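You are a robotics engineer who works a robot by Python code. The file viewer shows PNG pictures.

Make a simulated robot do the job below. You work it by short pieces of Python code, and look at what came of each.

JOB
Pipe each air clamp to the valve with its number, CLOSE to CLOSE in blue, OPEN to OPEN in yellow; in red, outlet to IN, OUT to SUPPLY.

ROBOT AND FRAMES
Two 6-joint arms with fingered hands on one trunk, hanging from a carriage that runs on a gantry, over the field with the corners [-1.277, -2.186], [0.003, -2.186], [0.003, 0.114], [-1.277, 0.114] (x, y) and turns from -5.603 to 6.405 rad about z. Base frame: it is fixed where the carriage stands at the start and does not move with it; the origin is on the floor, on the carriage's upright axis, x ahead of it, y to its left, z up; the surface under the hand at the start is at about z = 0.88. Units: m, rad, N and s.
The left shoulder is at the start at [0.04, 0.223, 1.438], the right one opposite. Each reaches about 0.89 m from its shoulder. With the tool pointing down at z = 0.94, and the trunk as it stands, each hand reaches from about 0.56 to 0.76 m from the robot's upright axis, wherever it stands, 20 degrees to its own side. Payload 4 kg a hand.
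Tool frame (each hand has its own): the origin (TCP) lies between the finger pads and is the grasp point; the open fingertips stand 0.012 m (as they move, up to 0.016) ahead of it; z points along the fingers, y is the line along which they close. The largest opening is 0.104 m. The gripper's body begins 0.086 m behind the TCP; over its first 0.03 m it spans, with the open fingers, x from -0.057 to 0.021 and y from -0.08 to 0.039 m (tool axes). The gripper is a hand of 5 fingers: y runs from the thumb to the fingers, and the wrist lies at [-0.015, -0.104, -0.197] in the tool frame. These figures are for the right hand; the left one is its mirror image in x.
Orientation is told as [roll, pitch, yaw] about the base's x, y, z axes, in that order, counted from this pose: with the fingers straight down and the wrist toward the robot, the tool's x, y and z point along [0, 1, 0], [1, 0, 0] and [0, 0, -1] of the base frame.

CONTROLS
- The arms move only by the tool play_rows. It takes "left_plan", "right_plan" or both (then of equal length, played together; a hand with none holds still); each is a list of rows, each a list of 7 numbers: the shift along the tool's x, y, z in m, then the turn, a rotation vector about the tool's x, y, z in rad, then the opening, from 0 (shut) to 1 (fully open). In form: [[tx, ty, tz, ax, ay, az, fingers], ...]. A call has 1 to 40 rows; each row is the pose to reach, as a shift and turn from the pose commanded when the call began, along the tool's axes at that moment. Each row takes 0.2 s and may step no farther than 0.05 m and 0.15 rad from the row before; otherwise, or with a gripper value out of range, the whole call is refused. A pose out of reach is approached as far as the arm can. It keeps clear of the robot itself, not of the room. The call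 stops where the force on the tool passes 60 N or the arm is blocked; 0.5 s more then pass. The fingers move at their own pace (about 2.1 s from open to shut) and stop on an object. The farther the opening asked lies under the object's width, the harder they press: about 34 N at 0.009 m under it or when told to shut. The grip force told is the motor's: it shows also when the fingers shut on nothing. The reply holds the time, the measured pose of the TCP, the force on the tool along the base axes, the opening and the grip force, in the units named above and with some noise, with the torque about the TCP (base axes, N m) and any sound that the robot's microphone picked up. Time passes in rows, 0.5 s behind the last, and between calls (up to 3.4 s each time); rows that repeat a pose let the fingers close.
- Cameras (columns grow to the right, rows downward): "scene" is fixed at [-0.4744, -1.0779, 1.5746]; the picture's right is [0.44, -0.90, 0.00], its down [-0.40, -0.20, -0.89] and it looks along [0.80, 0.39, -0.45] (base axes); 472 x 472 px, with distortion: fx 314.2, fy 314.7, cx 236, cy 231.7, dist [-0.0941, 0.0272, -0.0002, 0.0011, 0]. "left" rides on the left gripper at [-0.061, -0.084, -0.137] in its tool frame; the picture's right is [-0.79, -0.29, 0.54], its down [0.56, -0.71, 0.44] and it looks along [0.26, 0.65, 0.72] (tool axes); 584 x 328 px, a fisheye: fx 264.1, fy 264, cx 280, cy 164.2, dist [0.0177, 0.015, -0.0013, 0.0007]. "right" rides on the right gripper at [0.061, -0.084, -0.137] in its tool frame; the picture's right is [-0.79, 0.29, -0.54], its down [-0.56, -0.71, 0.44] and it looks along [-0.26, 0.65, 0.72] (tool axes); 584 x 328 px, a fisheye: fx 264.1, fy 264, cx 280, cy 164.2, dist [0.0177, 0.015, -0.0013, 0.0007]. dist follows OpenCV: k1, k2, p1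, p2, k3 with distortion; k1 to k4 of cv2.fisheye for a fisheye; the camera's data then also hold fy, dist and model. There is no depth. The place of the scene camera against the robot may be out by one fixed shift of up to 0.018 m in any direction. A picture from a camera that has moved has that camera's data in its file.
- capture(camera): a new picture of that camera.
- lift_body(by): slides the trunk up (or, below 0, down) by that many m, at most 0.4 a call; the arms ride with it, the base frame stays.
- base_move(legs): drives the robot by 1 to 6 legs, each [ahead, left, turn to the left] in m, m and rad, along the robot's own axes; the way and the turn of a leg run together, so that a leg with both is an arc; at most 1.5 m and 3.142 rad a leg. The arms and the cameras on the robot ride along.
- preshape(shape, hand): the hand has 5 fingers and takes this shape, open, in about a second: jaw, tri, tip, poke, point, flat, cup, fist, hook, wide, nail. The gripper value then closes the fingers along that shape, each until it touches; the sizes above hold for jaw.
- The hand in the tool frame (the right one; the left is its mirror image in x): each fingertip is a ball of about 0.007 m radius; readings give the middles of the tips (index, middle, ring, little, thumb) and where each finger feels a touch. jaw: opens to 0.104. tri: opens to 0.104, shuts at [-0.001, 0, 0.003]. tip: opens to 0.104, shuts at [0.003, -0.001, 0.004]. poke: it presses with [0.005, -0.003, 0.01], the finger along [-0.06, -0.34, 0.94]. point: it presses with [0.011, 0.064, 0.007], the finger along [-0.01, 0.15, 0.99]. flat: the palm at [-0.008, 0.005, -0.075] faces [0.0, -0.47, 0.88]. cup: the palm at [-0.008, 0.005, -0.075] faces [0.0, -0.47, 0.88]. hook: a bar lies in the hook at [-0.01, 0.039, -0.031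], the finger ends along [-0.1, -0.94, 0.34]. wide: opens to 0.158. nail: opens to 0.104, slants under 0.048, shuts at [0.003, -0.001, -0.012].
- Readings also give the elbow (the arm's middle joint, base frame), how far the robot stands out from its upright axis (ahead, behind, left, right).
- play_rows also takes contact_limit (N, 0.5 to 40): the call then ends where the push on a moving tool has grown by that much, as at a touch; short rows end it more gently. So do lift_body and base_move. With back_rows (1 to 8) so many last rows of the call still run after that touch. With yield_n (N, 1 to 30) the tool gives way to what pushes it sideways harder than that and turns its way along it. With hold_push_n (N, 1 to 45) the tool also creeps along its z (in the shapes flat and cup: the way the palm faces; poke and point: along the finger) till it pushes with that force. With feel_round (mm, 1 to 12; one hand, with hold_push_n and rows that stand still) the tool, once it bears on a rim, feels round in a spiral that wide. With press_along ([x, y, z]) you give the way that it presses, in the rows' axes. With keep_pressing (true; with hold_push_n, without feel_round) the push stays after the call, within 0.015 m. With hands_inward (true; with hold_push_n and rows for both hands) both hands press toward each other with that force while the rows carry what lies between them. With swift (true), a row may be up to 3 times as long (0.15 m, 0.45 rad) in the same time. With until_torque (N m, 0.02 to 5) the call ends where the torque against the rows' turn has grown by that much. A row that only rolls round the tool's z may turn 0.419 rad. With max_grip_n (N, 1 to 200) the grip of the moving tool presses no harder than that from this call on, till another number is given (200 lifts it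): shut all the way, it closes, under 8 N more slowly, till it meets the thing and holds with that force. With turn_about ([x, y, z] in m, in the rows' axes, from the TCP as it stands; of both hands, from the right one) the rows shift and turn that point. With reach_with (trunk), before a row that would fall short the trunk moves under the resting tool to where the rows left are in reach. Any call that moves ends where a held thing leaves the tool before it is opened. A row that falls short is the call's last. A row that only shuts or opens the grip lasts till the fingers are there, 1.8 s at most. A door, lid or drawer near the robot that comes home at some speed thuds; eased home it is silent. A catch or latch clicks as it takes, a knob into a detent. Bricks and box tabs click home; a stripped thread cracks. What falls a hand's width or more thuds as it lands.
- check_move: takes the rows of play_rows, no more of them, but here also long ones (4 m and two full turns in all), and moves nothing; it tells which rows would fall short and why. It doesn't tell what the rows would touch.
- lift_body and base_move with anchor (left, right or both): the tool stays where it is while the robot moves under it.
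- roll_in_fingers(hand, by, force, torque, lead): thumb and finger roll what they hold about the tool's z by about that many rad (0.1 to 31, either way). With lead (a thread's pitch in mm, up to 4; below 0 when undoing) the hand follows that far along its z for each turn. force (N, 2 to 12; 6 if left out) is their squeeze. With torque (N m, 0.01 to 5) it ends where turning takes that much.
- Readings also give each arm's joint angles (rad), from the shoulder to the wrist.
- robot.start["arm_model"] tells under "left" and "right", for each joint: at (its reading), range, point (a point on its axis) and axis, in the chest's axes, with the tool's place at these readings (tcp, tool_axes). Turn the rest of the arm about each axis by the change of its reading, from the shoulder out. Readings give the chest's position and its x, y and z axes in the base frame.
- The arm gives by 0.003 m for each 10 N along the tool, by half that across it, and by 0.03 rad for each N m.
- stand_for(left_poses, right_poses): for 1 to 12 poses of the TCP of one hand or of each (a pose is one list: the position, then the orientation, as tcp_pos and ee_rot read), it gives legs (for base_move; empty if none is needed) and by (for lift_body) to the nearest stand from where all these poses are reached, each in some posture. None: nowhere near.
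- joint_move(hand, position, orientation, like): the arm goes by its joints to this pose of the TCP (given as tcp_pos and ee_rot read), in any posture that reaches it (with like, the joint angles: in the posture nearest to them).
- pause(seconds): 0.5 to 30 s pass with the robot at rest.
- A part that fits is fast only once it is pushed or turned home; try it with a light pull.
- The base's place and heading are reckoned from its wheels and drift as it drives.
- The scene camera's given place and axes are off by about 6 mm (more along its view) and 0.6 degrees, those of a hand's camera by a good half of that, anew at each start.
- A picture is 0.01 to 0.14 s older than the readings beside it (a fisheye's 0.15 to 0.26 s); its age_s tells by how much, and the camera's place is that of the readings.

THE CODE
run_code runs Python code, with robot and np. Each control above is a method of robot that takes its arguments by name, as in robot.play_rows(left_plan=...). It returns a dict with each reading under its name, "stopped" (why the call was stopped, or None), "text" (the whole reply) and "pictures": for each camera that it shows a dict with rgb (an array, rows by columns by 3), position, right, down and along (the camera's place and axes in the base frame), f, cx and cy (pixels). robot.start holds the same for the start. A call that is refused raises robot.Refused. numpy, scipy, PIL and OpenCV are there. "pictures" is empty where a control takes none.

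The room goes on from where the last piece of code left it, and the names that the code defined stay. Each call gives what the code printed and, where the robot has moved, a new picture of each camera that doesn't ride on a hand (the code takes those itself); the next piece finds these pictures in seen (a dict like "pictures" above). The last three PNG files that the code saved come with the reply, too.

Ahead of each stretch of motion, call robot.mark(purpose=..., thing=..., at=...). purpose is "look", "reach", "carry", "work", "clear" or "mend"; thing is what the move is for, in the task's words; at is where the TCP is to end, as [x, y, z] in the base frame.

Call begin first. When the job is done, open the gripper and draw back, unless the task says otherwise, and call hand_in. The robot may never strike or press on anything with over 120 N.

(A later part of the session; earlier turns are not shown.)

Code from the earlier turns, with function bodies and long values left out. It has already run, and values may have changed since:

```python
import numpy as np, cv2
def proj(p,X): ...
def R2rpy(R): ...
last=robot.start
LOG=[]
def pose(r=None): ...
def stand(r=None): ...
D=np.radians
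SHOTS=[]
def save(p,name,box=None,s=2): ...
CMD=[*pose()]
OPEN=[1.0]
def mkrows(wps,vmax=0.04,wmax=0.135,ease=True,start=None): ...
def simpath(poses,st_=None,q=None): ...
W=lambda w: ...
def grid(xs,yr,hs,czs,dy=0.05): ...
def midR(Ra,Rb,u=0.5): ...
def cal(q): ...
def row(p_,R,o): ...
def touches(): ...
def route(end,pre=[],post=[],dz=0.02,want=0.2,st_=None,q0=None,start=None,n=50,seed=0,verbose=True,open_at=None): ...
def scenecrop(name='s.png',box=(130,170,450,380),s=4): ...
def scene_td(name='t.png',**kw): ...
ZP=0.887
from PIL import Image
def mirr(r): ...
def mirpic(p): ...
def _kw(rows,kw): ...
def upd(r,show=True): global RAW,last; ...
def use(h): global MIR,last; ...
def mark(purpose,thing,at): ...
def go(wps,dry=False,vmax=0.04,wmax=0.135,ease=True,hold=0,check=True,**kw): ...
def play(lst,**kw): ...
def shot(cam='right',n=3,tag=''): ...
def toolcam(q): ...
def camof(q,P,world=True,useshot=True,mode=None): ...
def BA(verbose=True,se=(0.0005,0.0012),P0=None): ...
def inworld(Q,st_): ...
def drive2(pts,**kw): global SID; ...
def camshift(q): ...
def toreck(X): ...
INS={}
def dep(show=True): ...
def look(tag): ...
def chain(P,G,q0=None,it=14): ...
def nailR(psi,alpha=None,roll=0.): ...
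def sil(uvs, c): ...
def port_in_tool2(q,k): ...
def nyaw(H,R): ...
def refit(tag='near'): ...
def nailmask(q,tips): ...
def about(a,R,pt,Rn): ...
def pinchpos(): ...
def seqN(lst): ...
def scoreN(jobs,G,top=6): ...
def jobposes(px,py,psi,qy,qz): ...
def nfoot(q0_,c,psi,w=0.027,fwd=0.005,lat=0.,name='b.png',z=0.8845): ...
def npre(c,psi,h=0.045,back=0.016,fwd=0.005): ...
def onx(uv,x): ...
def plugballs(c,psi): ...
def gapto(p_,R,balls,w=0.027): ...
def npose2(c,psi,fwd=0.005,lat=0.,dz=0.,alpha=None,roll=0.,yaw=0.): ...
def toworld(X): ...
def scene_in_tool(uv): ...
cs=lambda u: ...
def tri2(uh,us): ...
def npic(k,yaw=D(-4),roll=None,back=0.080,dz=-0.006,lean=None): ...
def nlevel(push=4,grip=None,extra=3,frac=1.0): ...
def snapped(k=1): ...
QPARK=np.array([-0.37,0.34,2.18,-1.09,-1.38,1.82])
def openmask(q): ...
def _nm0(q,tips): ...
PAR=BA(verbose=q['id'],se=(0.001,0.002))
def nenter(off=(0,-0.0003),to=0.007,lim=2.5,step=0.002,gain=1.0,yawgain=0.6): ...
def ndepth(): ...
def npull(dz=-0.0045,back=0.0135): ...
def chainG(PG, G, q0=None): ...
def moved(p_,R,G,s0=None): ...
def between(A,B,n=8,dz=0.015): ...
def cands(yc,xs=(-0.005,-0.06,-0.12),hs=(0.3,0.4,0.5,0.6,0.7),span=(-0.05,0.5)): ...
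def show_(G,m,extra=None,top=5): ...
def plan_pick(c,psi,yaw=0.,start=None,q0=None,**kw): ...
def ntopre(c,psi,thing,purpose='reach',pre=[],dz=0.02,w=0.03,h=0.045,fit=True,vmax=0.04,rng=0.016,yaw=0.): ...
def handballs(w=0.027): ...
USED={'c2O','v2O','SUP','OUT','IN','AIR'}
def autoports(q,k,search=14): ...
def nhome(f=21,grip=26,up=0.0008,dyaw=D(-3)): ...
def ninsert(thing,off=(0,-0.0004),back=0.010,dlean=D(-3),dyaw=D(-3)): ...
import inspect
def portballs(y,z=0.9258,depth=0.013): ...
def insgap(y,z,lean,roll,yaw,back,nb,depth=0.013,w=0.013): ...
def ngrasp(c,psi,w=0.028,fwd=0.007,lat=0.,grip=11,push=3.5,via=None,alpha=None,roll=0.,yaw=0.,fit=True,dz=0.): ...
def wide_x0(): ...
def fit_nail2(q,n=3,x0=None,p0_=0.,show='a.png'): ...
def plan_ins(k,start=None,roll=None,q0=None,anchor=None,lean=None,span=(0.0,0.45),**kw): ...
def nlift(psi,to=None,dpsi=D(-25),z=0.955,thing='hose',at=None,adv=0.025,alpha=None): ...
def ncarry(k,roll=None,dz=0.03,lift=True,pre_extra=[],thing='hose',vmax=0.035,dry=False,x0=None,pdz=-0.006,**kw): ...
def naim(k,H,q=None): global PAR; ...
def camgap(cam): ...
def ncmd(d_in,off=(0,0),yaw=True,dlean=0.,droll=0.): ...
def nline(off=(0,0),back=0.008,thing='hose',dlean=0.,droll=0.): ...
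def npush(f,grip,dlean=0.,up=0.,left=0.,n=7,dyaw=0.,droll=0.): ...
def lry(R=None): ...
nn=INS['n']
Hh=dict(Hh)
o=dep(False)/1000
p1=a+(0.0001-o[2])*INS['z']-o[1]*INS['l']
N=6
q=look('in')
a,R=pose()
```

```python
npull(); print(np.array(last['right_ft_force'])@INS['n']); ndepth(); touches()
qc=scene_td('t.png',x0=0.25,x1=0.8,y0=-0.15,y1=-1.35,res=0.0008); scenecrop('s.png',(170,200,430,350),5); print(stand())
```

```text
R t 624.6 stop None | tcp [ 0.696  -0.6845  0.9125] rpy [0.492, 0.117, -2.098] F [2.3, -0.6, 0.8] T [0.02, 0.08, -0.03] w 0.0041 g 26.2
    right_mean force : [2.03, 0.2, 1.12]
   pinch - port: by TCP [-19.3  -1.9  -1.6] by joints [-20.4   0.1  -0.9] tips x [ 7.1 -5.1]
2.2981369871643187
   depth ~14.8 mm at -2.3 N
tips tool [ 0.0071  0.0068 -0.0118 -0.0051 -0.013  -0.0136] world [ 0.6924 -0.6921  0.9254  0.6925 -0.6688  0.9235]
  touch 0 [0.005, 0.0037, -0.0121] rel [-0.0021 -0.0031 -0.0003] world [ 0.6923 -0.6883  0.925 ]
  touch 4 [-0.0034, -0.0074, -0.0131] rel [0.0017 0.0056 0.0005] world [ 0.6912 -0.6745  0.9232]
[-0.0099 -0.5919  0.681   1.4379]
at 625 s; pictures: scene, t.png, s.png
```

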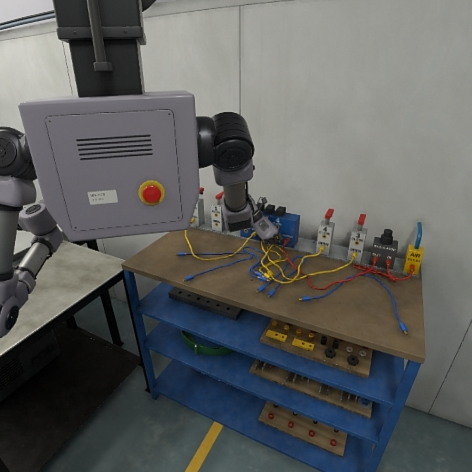

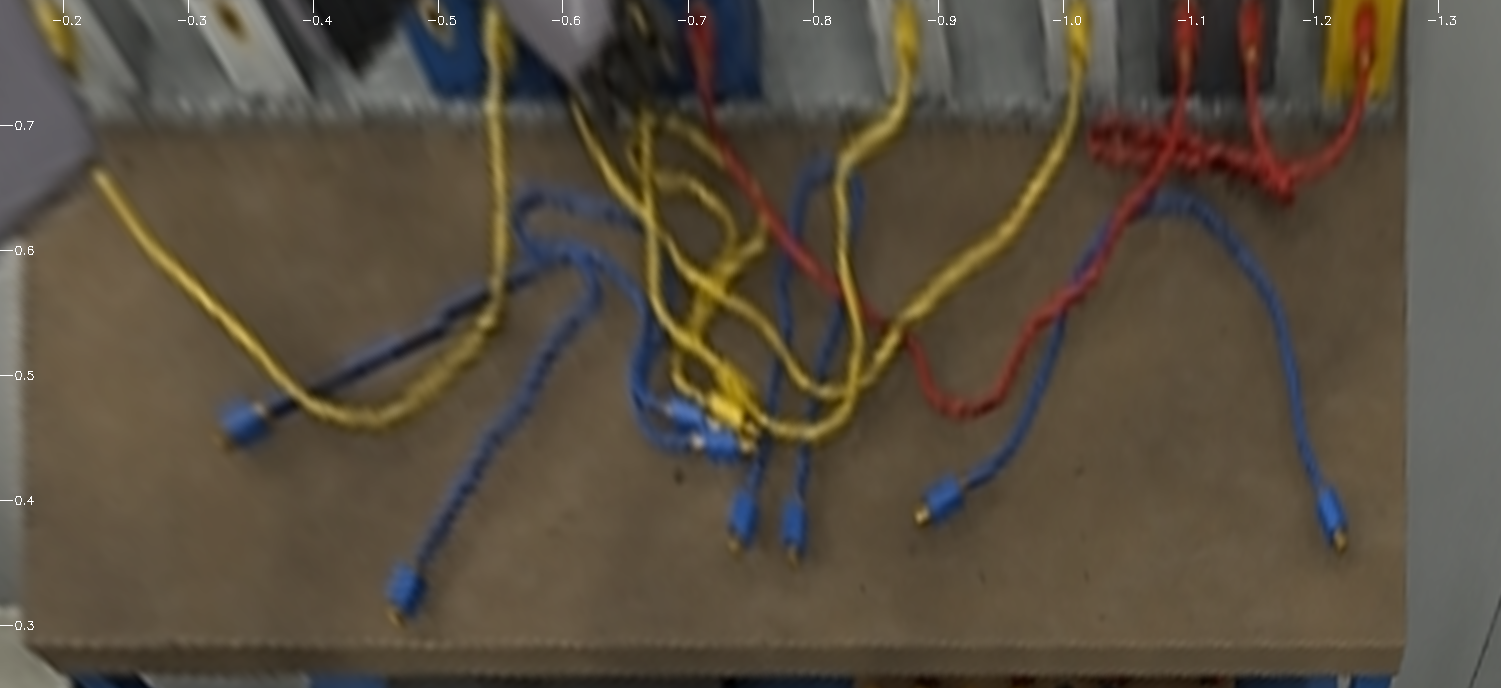

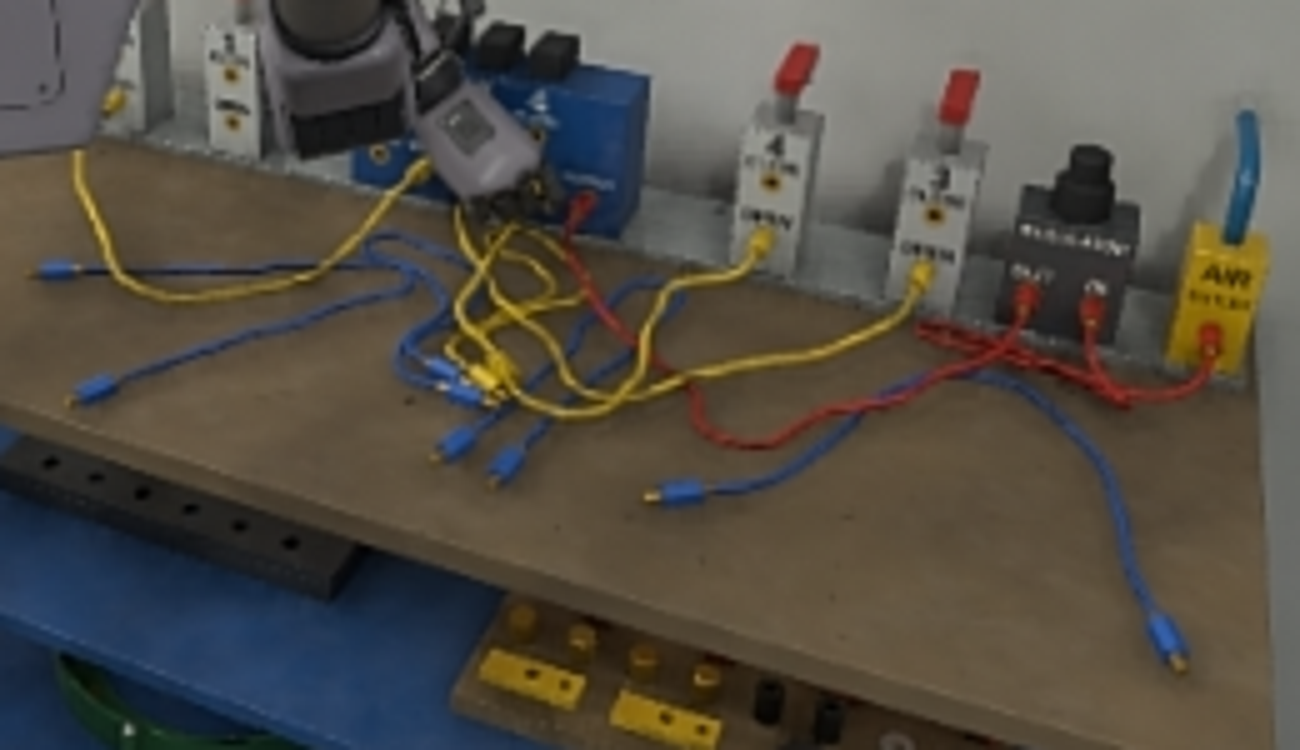

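```python
a,R=CMD[0].copy(),CMD[1].copy(); nn=INS['n']; play([(a-nn*0.002+[0,0,-0.0008],R,0.0)]*3); pinchpos(); ndepth()
print([k for k in PAR if not k[1:].isdigit()]); print([(z['id'],z.get('tag'),z.get('cam'),z.get('smir'),z.get('mir')) for z in SHOTS if z.get('mir',z.get('smir',1))==-1][:60]); print(SHOTS[-1].keys()); print(QPARK)
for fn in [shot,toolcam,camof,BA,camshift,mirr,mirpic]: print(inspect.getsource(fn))
```

```text
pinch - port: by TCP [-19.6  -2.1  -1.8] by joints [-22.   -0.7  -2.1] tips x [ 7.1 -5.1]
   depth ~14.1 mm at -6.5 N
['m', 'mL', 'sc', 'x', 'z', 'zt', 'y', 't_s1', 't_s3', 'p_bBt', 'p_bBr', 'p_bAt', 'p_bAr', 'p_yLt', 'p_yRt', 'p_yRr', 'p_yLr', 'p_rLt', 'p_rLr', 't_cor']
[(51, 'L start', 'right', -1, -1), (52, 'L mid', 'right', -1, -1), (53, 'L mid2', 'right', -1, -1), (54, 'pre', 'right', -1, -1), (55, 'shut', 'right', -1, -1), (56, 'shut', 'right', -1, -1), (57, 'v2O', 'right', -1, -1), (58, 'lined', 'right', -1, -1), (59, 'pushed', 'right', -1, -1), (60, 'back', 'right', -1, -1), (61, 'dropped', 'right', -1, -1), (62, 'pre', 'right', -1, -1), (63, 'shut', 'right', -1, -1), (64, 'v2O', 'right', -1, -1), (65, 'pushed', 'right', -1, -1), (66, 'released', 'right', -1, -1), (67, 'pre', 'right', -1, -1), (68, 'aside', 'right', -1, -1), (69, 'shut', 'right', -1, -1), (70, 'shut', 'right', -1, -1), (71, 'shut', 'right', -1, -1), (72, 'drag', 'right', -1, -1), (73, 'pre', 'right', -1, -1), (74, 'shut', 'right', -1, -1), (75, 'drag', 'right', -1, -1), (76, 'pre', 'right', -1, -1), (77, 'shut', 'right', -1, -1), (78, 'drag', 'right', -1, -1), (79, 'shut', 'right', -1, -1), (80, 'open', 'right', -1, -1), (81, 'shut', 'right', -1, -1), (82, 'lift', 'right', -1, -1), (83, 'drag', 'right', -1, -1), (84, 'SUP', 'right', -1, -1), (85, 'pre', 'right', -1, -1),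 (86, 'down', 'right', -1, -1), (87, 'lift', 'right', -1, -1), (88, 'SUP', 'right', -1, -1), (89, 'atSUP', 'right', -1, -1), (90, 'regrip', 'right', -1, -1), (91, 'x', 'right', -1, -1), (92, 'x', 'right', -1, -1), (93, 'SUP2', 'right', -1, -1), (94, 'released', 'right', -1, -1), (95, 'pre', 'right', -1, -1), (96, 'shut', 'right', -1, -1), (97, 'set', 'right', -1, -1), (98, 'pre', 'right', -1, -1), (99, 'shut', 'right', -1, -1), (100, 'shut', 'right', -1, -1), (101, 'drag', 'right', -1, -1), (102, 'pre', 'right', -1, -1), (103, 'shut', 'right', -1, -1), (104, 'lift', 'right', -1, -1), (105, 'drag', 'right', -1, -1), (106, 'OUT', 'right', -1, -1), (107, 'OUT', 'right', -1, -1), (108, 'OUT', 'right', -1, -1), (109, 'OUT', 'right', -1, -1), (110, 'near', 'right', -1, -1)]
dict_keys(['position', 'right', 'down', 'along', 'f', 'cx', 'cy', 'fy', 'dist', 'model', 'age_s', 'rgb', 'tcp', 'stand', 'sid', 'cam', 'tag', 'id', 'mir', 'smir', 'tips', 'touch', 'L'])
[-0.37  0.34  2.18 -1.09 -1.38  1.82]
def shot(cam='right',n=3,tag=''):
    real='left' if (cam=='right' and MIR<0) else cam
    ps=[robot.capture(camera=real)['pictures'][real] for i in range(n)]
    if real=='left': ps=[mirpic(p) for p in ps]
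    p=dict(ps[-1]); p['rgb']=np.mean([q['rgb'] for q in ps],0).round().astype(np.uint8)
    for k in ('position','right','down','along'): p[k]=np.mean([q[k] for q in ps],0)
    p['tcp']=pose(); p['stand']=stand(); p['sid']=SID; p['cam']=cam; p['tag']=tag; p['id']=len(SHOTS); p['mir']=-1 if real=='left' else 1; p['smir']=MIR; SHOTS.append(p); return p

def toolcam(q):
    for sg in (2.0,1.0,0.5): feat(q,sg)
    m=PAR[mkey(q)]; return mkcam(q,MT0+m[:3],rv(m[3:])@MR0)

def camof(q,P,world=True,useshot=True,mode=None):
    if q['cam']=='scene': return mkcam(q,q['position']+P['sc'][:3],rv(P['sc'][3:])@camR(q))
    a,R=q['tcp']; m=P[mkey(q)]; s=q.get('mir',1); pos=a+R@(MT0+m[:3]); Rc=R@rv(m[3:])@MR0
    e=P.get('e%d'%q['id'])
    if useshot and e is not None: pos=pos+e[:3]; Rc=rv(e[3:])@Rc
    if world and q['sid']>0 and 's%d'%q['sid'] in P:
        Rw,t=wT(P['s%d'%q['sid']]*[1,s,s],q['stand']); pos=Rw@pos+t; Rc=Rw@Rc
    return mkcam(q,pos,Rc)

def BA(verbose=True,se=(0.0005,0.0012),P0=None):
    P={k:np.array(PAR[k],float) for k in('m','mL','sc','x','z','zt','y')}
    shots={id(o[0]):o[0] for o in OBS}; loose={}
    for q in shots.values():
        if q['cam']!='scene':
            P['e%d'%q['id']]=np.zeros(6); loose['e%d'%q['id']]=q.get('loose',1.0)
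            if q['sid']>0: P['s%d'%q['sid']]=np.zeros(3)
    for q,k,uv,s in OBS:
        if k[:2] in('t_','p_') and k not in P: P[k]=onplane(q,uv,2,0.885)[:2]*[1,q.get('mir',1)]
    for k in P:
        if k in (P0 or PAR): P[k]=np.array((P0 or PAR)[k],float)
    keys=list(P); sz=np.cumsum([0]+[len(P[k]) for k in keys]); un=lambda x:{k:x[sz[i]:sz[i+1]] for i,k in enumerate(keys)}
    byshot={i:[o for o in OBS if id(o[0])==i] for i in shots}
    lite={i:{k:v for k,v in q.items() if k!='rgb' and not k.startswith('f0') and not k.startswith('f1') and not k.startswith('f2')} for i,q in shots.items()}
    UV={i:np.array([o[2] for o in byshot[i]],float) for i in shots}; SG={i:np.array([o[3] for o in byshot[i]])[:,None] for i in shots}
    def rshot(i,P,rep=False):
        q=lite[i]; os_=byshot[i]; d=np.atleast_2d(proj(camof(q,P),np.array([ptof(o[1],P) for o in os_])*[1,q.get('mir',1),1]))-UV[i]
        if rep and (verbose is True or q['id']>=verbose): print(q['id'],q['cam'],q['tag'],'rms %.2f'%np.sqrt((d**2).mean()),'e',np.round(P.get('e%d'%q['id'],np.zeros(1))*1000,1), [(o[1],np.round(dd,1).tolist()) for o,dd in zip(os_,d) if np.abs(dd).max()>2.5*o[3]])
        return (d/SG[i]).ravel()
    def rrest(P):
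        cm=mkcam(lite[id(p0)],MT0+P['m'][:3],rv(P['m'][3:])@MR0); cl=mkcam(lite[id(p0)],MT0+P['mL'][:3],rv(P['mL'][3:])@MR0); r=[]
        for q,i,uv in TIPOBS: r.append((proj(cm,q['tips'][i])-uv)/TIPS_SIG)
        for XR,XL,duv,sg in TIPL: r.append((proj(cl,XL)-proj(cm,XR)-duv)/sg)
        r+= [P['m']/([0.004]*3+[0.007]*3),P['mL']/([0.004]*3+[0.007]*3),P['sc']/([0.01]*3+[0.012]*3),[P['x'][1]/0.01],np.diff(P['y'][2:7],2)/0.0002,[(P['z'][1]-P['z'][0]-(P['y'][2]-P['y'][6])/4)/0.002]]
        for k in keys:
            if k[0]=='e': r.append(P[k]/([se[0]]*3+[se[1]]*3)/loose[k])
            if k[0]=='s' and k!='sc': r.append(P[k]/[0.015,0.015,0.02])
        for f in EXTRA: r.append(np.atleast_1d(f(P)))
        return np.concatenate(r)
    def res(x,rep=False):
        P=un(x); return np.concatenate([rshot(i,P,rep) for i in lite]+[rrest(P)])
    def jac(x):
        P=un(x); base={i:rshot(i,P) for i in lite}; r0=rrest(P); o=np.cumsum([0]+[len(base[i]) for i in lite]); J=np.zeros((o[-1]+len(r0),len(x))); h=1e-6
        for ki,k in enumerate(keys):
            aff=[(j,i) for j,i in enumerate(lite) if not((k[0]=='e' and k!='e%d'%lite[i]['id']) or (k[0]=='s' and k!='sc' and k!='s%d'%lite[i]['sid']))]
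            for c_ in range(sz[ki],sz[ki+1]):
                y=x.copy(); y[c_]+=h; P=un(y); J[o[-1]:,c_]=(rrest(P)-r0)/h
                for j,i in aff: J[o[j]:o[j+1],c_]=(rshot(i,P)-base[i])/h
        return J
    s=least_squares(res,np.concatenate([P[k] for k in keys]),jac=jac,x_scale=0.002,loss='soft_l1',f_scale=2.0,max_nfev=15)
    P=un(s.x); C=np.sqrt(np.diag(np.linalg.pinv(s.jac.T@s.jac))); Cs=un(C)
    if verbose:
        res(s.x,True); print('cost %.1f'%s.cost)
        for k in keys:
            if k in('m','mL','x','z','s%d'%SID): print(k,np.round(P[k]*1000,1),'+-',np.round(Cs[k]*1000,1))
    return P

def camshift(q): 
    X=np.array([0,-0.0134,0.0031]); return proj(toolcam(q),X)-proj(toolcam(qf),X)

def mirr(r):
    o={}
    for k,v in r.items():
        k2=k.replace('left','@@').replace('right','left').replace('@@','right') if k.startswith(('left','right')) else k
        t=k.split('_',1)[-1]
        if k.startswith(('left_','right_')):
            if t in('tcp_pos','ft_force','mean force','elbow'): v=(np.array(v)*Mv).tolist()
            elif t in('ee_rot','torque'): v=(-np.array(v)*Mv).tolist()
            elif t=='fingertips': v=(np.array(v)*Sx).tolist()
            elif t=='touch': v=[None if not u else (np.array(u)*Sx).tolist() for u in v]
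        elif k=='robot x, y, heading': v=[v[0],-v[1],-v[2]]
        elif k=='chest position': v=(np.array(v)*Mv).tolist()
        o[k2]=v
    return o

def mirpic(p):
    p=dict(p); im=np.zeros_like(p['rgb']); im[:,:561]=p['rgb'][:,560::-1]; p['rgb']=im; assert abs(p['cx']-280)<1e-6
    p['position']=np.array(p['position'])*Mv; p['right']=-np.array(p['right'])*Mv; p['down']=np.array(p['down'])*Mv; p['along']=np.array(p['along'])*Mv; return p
at 625 s; pictures: scene
```

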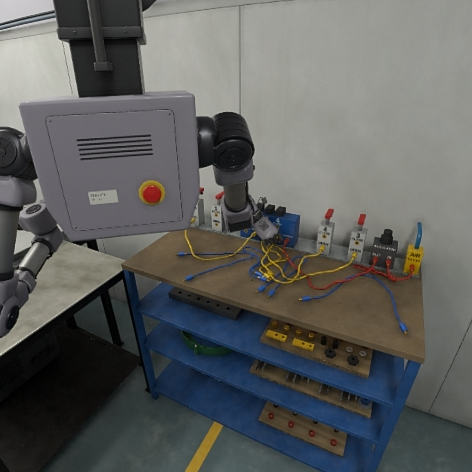

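```python
USED.add('v4O')
def release(thing,end=None,w=0.03,unload=0.004,vmax=0.035,pre=[],w0=0.024,first=(-0.008,0.020)):
    a,R=CMD[0].copy(),CMD[1].copy(); nn=INS['n']
    e=end or (a-nn*0.07+[0,0,0.06],R,W(w)); mark('clear',thing,e[0])
    rows=[row(a+nn*unload*0.5,R,W(w0))]*2
    r1,poses=mkrows([(a+nn*first[0]+[0,0,first[1]],R,W(w))]+pre+[e],vmax=vmax); r1=[r[:6]+[W(w0 if i<2 else w)] for i,r in enumerate(r1)]
    o=simpath(poses); assert o[:,0].max()<0.003
    upd(robot.play_rows(**_kw(rows+r1+[r1[-1]],{}))); CMD[:]=poses[-1]; OPEN[0]=W(w)
    q=look('released'); save(q,'r2.png'); return q
def parkpose():
    a,b,_=inworld(np.array(QPARK),stand()); return a[0],b[0]
pp,Rp=parkpose(); print(pp,R2rpy(Rp))
a,R=CMD[0].copy(),CMD[1].copy()
q=release('yellow hose, valve 4 OPEN',(pp,Rp,W(0.03)),unload=0.008,w0=0.020,pre=[(a+[-0.05,-0.01,0.07],midR(R,Rp,0.12),W(0.03))],vmax=0.04)
```

```text
[ 0.5746 -0.7426  1.172 ] [ 0.6429 -0.6882 -0.9756]
rows 16 max err 0.0000 min margin 0.06 max dq 0.23 end q [-0.37  0.34  2.18 -1.09 -1.38  1.82]
R t 629.5 stop None | tcp [ 0.584  -0.7437  1.1746] rpy [0.652, -0.69, -0.98] F [0.0, -0.5, -0.2] T [-0.02, 0.02, -0.01] w 0.0306 g 0.0
at 629 s; pictures: scene, r2.png
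```

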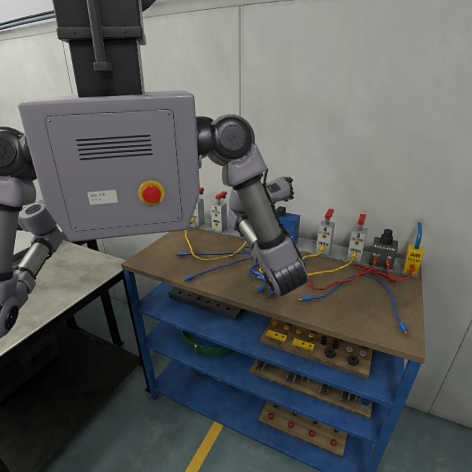

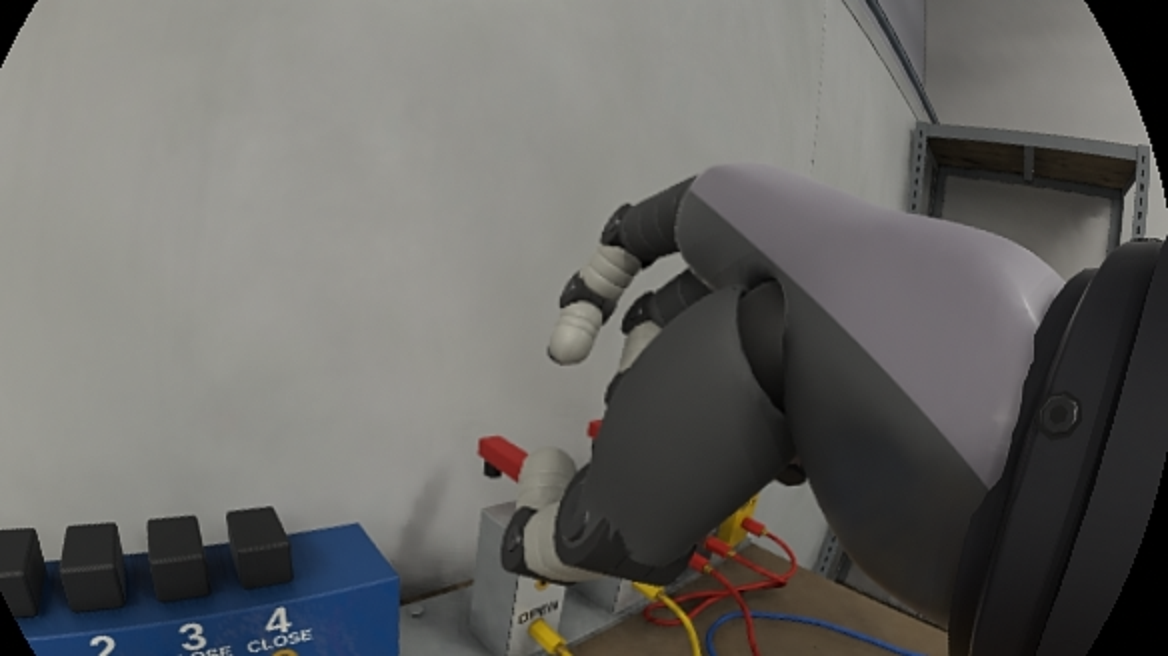

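```python
def tdown(q,x0,x1,y0,y1,z=0.886,res=0.00025,world=True):
    qc=camof(q,PAR,world=world); xs=np.arange(x1,x0,-res); ys=np.arange(y0,y1,-res); Y,X=np.meshgrid(ys,xs)
    uv=proj(qc,np.c_[X.ravel(),Y.ravel()*q.get('mir',1),np.full(X.size,z)]).reshape(*X.shape,2).astype(np.float32); o=cv2.remap(q['rgb'],uv[...,0],uv[...,1],cv2.INTER_CUBIC)
    for x in np.arange(np.ceil(x0*50)/50,x1,0.02):
        r=int(round((x1-x)/res)); cv2.line(o,(0,r),(10,r),(255,255,255),1); cv2.putText(o,'%.2f'%x,(12,r+4),0,0.4,(255,255,255))
    for y in np.arange(np.floor(y0*50)/50,y1,-0.02):
        c=int(round((y0-y)/res)); cv2.line(o,(c,0),(c,10),(255,255,255),1); cv2.putText(o,'%.2f'%y,(c-18,22),0,0.4,(255,255,255))
    return o
qq=[z for z in SHOTS if z.get('tag')=='lifted']; print([z['id'] for z in qq])
Image.fromarray(tdown(qq[-2],0.36,0.72,-0.54,-0.86,res=0.0003)).save('t.png')
Image.fromarray(tdown(qq[-1],0.40,0.56,-0.62,-0.82,res=0.0002)).save('s.png')
```

```text
[151, 160]
at 629 s; pictures: t.png, s.png
```

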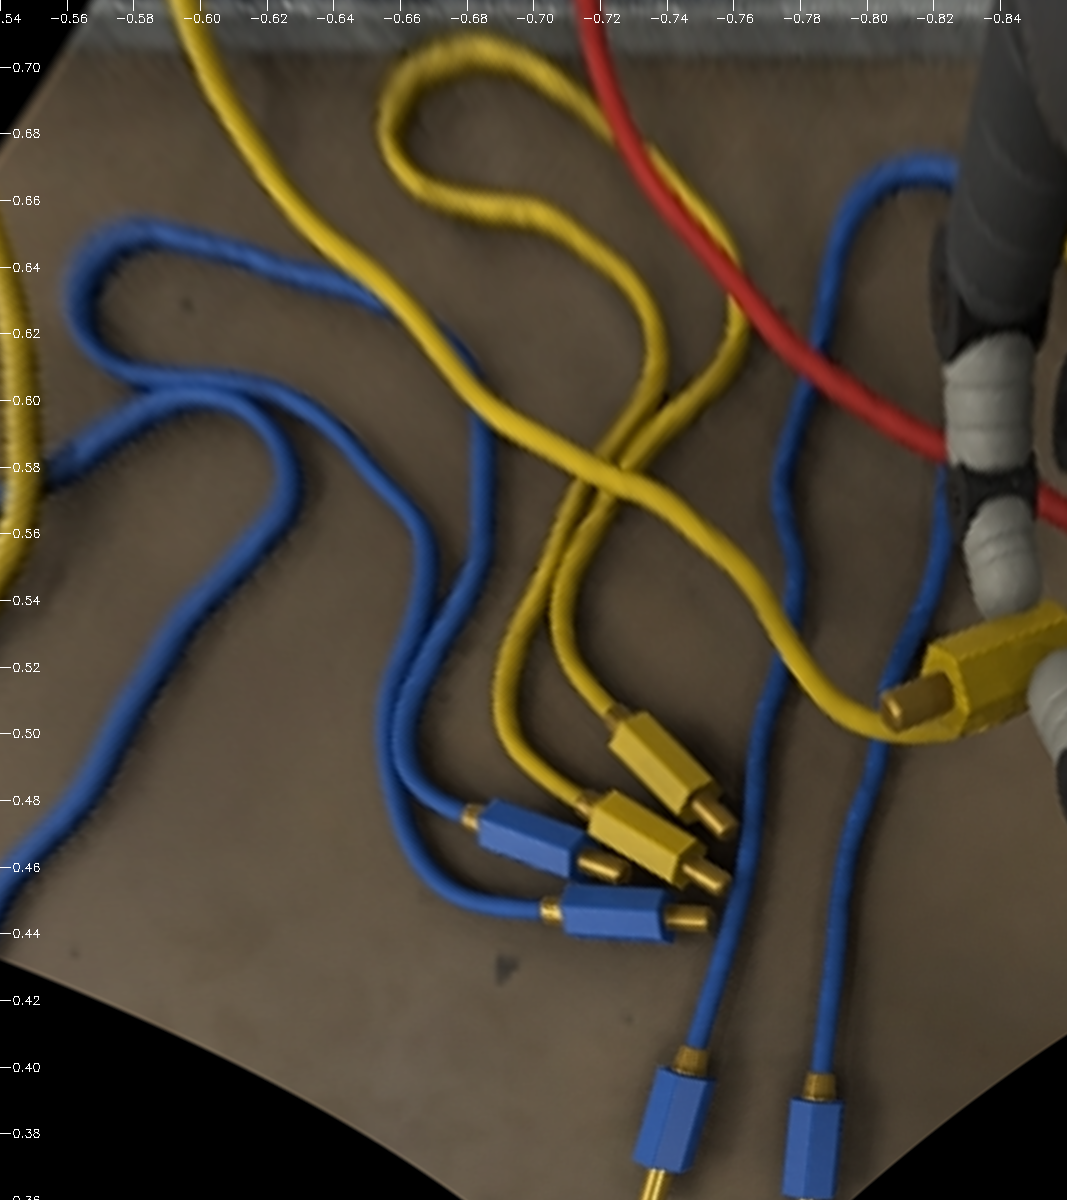

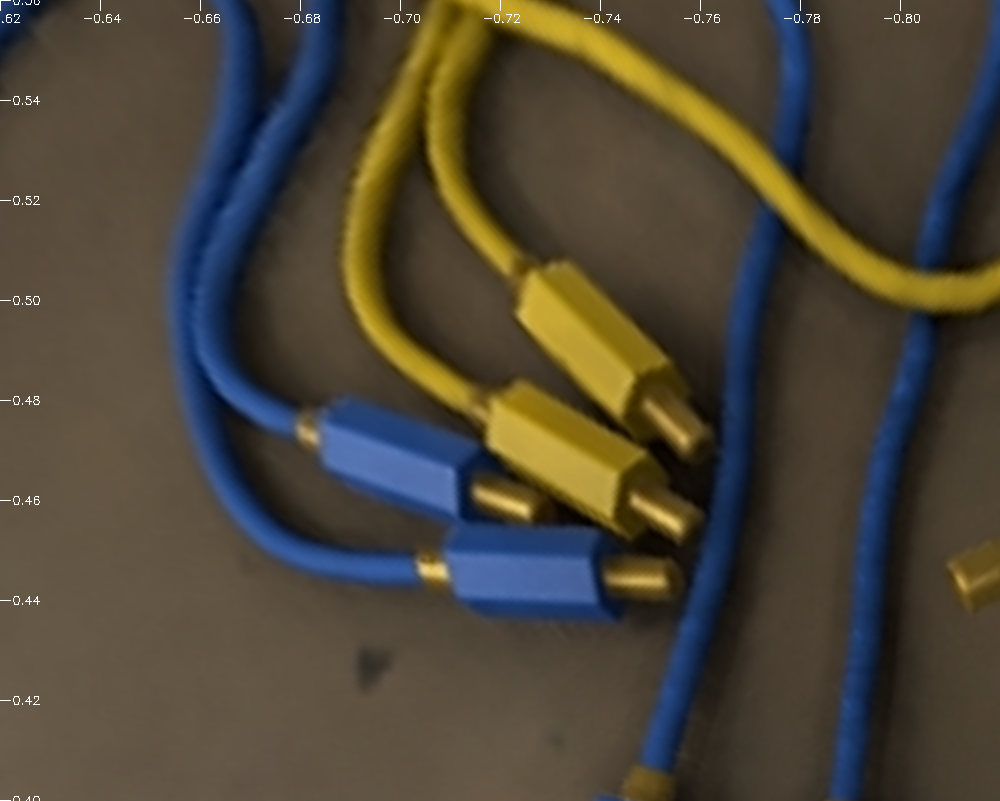

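```python
use('left'); print(stand(), pose()[0], OPEN, last['right_shape'], last['right_width'])
for L in LOG:
    if L.get('right_shape')=='nail' and L['right_width']>0.045: print(L['time'],L['right_width'],np.array(L['right_fingertips'])[[0,1,4]].ravel())
def rakepose(pt,psi,roll=D(-13),lean=D(4),z=0.8878,TH=np.array([0,-0.060,0.002])):
    R=nailR(psi,lean,roll); return np.r_[pt[:2],z]-R@TH,R
G=cands(0.70,span=(0.0,0.45))
for ps in (100,120,140):
    P=[rakepose(toreck([0.489,-0.68,ZP]),D(ps),z=0.94),rakepose(toreck([0.489,-0.68,ZP]),D(ps)),rakepose(toreck([0.40,-0.58,ZP]),D(ps)),npose2(toreck([0.466,-0.735,ZP]),D(121))]
    m,Q=chain(P,G,q0=np.array([-0.45,0.6,1.9,0.4,-0.9,0.5])); m=m.min(0); o=np.argsort(-m)[:4]; print(ps,[(G[i][:3].round(2).tolist(),round(m[i],2)) for i in o])
```

```text
[-0.0099  0.5918 -0.681   1.4379] [-0.0363 -0.0059  1.1695] [0.2884615384615385] nail 0.0319
26.2 0.0996 [ 0.0111  0.0577  0.0027 -0.0095 -0.0034 -0.0467  0.0006 -0.0594  0.0025]
79.7 0.0519 [ 0.0087  0.03   -0.0104 -0.0101 -0.0045 -0.0482 -0.0003 -0.0349 -0.0088]
353.3 0.0961 [ 0.0109  0.0544  0.0032 -0.0101 -0.0055 -0.0465  0.0004 -0.0572  0.0024]
444.1 0.1037 [ 0.0106  0.0573  0.0031 -0.01   -0.0054 -0.0435  0.0002 -0.0592  0.0021]
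100 [([-0.12, 0.7, 0.6], np.float64(0.5)), ([-0.12, 0.8, 0.4], np.float64(0.5)), ([-0.12, 0.88, 0.3], np.float64(0.5)), ([-0.12, 0.7, 0.7], np.float64(0.49))]
120 [([-0.12, 0.7, 0.6], np.float64(0.5)), ([-0.12, 0.8, 0.4], np.float64(0.49)), ([-0.12, 0.84, 0.3], np.float64(0.49)), ([-0.12, 0.77, 0.5], np.float64(0.49))]
140 [([-0.12, 0.7, 0.6], np.float64(0.47)), ([-0.12, 0.74, 0.5], np.float64(0.47)), ([-0.12, 0.77, 0.4], np.float64(0.44)), ([-0.12, 0.84, 0.3], np.float64(0.44))]
at 629 s; pictures: none, as the robot has not moved
```

```python
G=grid((-0.008,-0.05),(0.72,1.0),(0.3,0.4,0.5,0.6),(1.438,),0.035)
P=[rakepose(toreck([0.489,-0.68,ZP]),D(115),z=0.94),rakepose(toreck([0.489,-0.68,ZP]),D(115)),rakepose(toreck([0.40,-0.58,ZP]),D(115)),npose2(toreck([0.466,-0.735,ZP]),D(121)),npose2(toreck([0.43,-0.70,ZP]),D(80))]
m,Q=chain(P,G,q0=np.array([-0.45,0.6,1.9,0.4,-0.9,0.5])); m=m.min(0); o=np.argsort(-m)[:12]; print([(G[i][:3].round(2).tolist(),round(float(m[i]),2)) for i in o]); print([(G[i][:3].round(2).tolist(),round(float(m[i]),2)) for i in range(len(G)) if G[i][0]>-0.01 and G[i][2]>0.45])
```

```text
[([-0.05, 0.9, 0.3], 0.38), ([-0.05, 0.86, 0.3], 0.37), ([-0.05, 0.82, 0.4], 0.37), ([-0.05, 0.79, 0.5], 0.36), ([-0.01, 0.9, 0.3], 0.33), ([-0.01, 0.86, 0.3], 0.33), ([-0.05, 0.86, 0.4], 0.32), ([-0.01, 0.82, 0.4], 0.31), ([-0.05, 0.76, 0.6], 0.28), ([-0.05, 0.82, 0.3], 0.27), ([-0.05, 0.93, 0.3], 0.27), ([-0.05, 0.79, 0.4], 0.27)]
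[([-0.01, 0.72, 0.5], 0.1), ([-0.01, 0.72, 0.6], 0.18), ([-0.01, 0.76, 0.5], 0.19), ([-0.01, 0.76, 0.6], 0.21), ([-0.01, 0.79, 0.5], 0.26), ([-0.01, 0.79, 0.6], 0.09), ([-0.01, 0.82, 0.5], 0.09), ([-0.01, 0.82, 0.6], 0.04), ([-0.01, 0.86, 0.5], -0.05), ([-0.01, 0.86, 0.6], 0.08), ([-0.01, 0.9, 0.5], -2.06), ([-0.01, 0.9, 0.6], -2.36), ([-0.01, 0.93, 0.5], -2.18), ([-0.01, 0.93, 0.6], -2.49), ([-0.01, 0.97, 0.5], -2.31), ([-0.01, 0.97, 0.6], -2.6), ([-0.01, 1.0, 0.5], -2.42), ([-0.01, 1.0, 0.6], -1.58)]
at 629 s; pictures: none, as the robot has not moved
```

```python
th='yellow hose for valve 1 and clamp 1 OPEN'
mark('reach',th,rakepose(toreck([0.489,-0.68,ZP]),D(115))[0]); drive2([(-0.04,0.716,-0.15),(-0.05,0.84,0.38)])
e=rakepose(toreck([0.478,-0.672,ZP]),D(115),z=0.94,roll=D(-6)); wps=route((*e,1.0),dz=0.0); go(wps,hold=2,wmax=0.14)
q=look('cluster'); save(q,'r2.png'); touches()
def tdown(q,x0,x1,y0,y1,z=0.886,res=0.00025):
    qc=cal(q); xs=np.arange(x1,x0,-res); ys=np.arange(y0,y1,-res); Y,X=np.meshgrid(ys,xs)
    o0=toreck([0,0,0]); M=np.array([toreck(v)-o0 for v in np.eye(3)])
    uv=proj(qc,np.c_[X.ravel(),Y.ravel(),np.full(X.size,z)]@M+o0).reshape(*X.shape,2).astype(np.float32); o=cv2.remap(q['rgb'],uv[...,0],uv[...,1],cv2.INTER_CUBIC)
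    for x in np.arange(np.ceil(x0*50)/50,x1,0.02):
        r=int(round((x1-x)/res)); cv2.line(o,(0,r),(10,r),(255,255,255),1); cv2.putText(o,'%.2f'%x,(12,r+4),0,0.4,(255,255,255))
    for y in np.arange(np.floor(y0*50)/50,y1,-0.02):
        c=int(round((y0-y)/res)); cv2.line(o,(c,0),(c,10),(255,255,255),1); cv2.putText(o,'%.2f'%y,(c-18,22),0,0.4,(255,255,255))
    return o
Image.fromarray(tdown(q,0.36,0.66,-0.58,-0.88,res=0.0003)).save('t.png')
```

```text
L t 633.0 stop None | tcp [0.4612 0.5269 1.1707] rpy [0.639, -0.693, -1.276] F [-0.1, 0.7, 0.0] T [-0.01, -0.03, 0.01] w 0.0319 g 0.1
stand [-0.0502  0.8413  0.386   1.4397]
route [0. 0. 0. 0. 0. 0.] q min 0.34 len 0.28 rows 17 clear 0.138
rows 17 max err 0.0000 min margin 0.34 max dq 0.20 end q [-0.08  0.3   1.8   0.16 -0.99  0.36]
L t 637.4 stop None | tcp [0.5329 0.6796 0.9463] rpy [0.102, -0.08, 0.159] F [-0.1, -0.2, 0.2] T [0.02, 0.02, 0.02] w 0.1033 g 0.1
    right_mean force : [0.02, -0.12, 0.06]
tips tool [ 0.011   0.0574  0.0025 -0.0007 -0.0599  0.0021] world [0.5877 0.6997 0.9495 0.4742 0.6697 0.9394]
at 637 s; pictures: scene, r2.png, t.png
```

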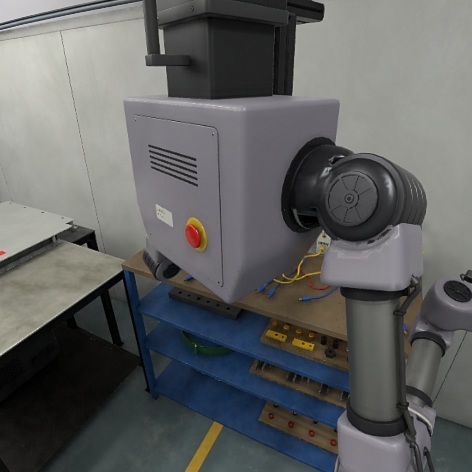

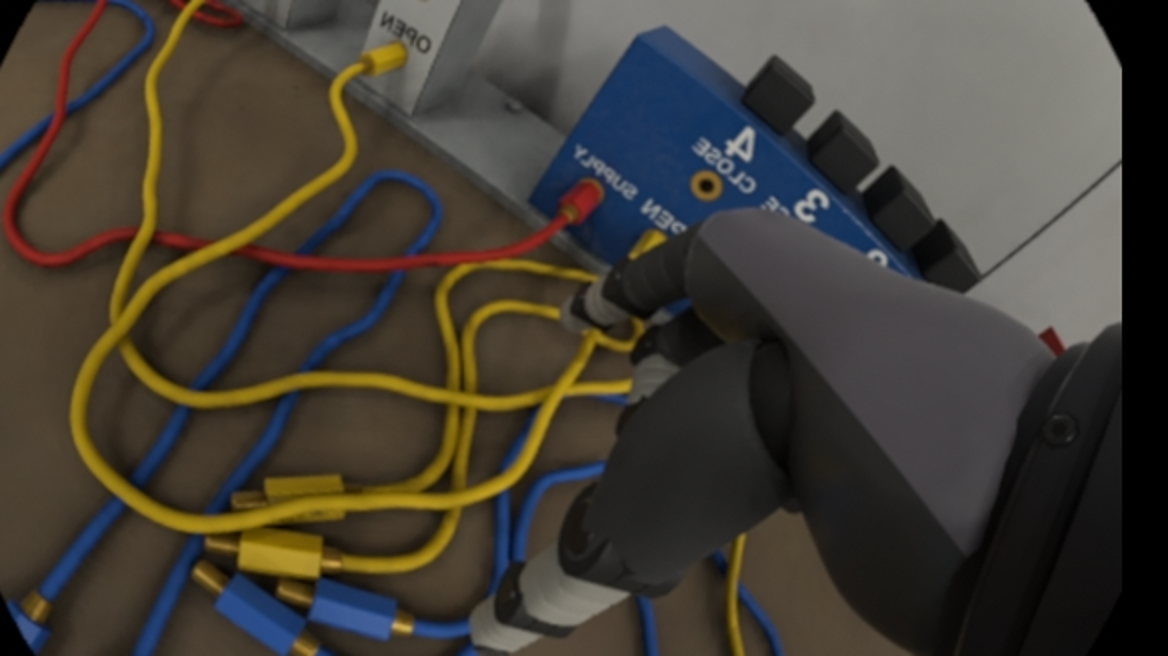

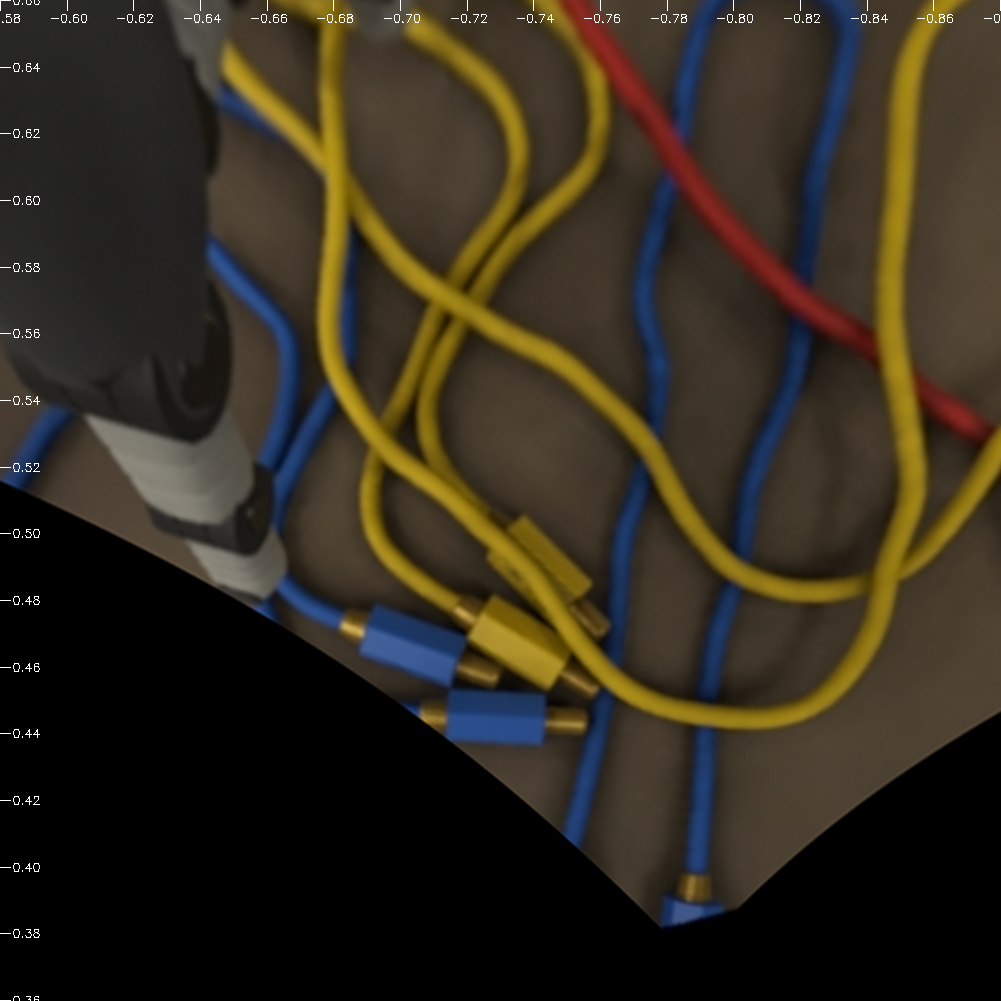

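```python
def RK(x,y,z=0.8885,ps=115,roll=-16): 
    p_,R=rakepose(toreck([x,y,ZP]),D(ps),roll=D(roll),z=z); return (p_+np.array([0.003,0.002,0]),R,1.0)
mark('work','blue hose lying against the yellow plugs',RK(0.35,-0.615)[0])
go([RK(0.459,-0.682,0.915),RK(0.459,-0.682,0.8895)],vmax=0.022,hold=1); touches(); print(toworld(pose()[0]+pose()[1]@np.array(last['right_fingertips'][4])))
q=look('rake'); save(q,'r2.png')
```

```text
rows 5 max err 0.0000 min margin 0.63 max dq 0.13 end q [-0.19  0.23  1.71  0.06 -0.62  0.39]
L t 639.4 stop None | tcp [0.5175 0.6906 0.9065] rpy [0.144, -0.248, 0.153] F [-0.6, -0.5, 0.2] T [0.02, -0.01, 0.06] w 0.1032 g 0.1
tips tool [ 0.011   0.0574  0.0025 -0.0007 -0.0599  0.0021] world [0.571  0.7102 0.9197 0.4607 0.6814 0.8897]
  touch 4 [0.0051, -0.056, 0.0062] rel [0.0058 0.0039 0.0041] world [0.4643 0.6884 0.8875]
[[ 0.4628 -0.6823  0.8897]]
at 640 s; pictures: scene, r2.png
```

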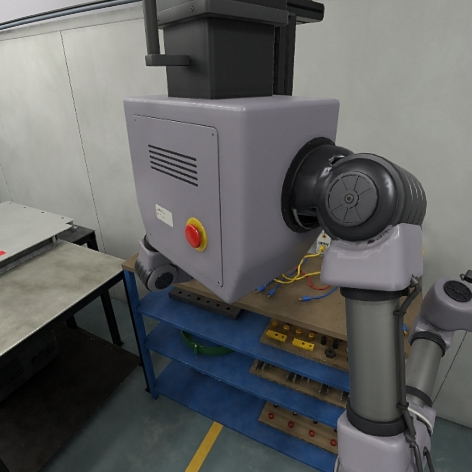

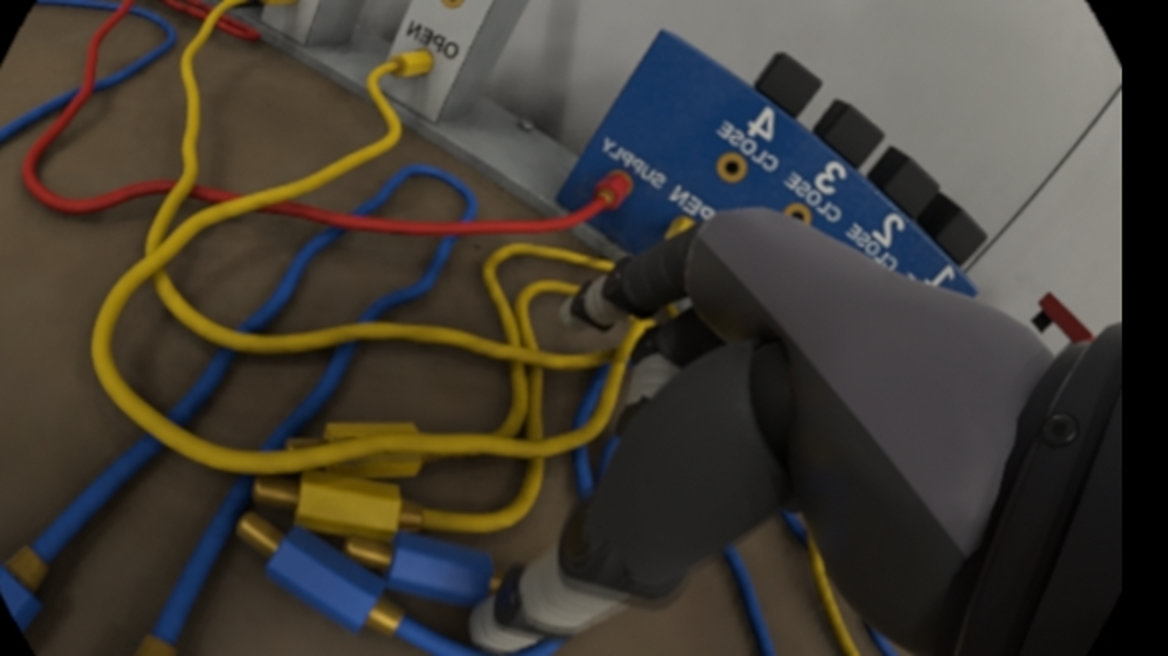

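```python
def RK(x,y,z=0.8885,ps=115,roll=-16): 
    p_,R=rakepose(toreck([x,y,ZP]),D(ps),roll=D(roll),z=z); return (p_+np.array([0.0,0.002,0]),R,1.0)
go([RK(0.44,-0.680),RK(0.39,-0.648),RK(0.35,-0.612),RK(0.358,-0.616,0.915),RK(0.40,-0.635,0.928)],vmax=0.024,hold=2)
q=look('rake'); save(q,'r2.png'); Image.fromarray(tdown(q,0.32,0.62,-0.54,-0.84,res=0.0003)).save('t.png')
```

```text
rows 11 max err 0.0000 min margin 0.52 max dq 0.09 end q [-0.46  0.4   1.97  0.02 -0.61  0.61]
L t 644.7 stop None | tcp [0.4552 0.6453 0.9444] rpy [0.145, -0.246, 0.153] F [-0.9, 1.0, 0.1] T [0.01, 0.05, 0.03] w 0.0979 g 0.1
    right_mean force : [-0.17, 0.09, -0.07]
at 645 s; pictures: scene, r2.png, t.png
```

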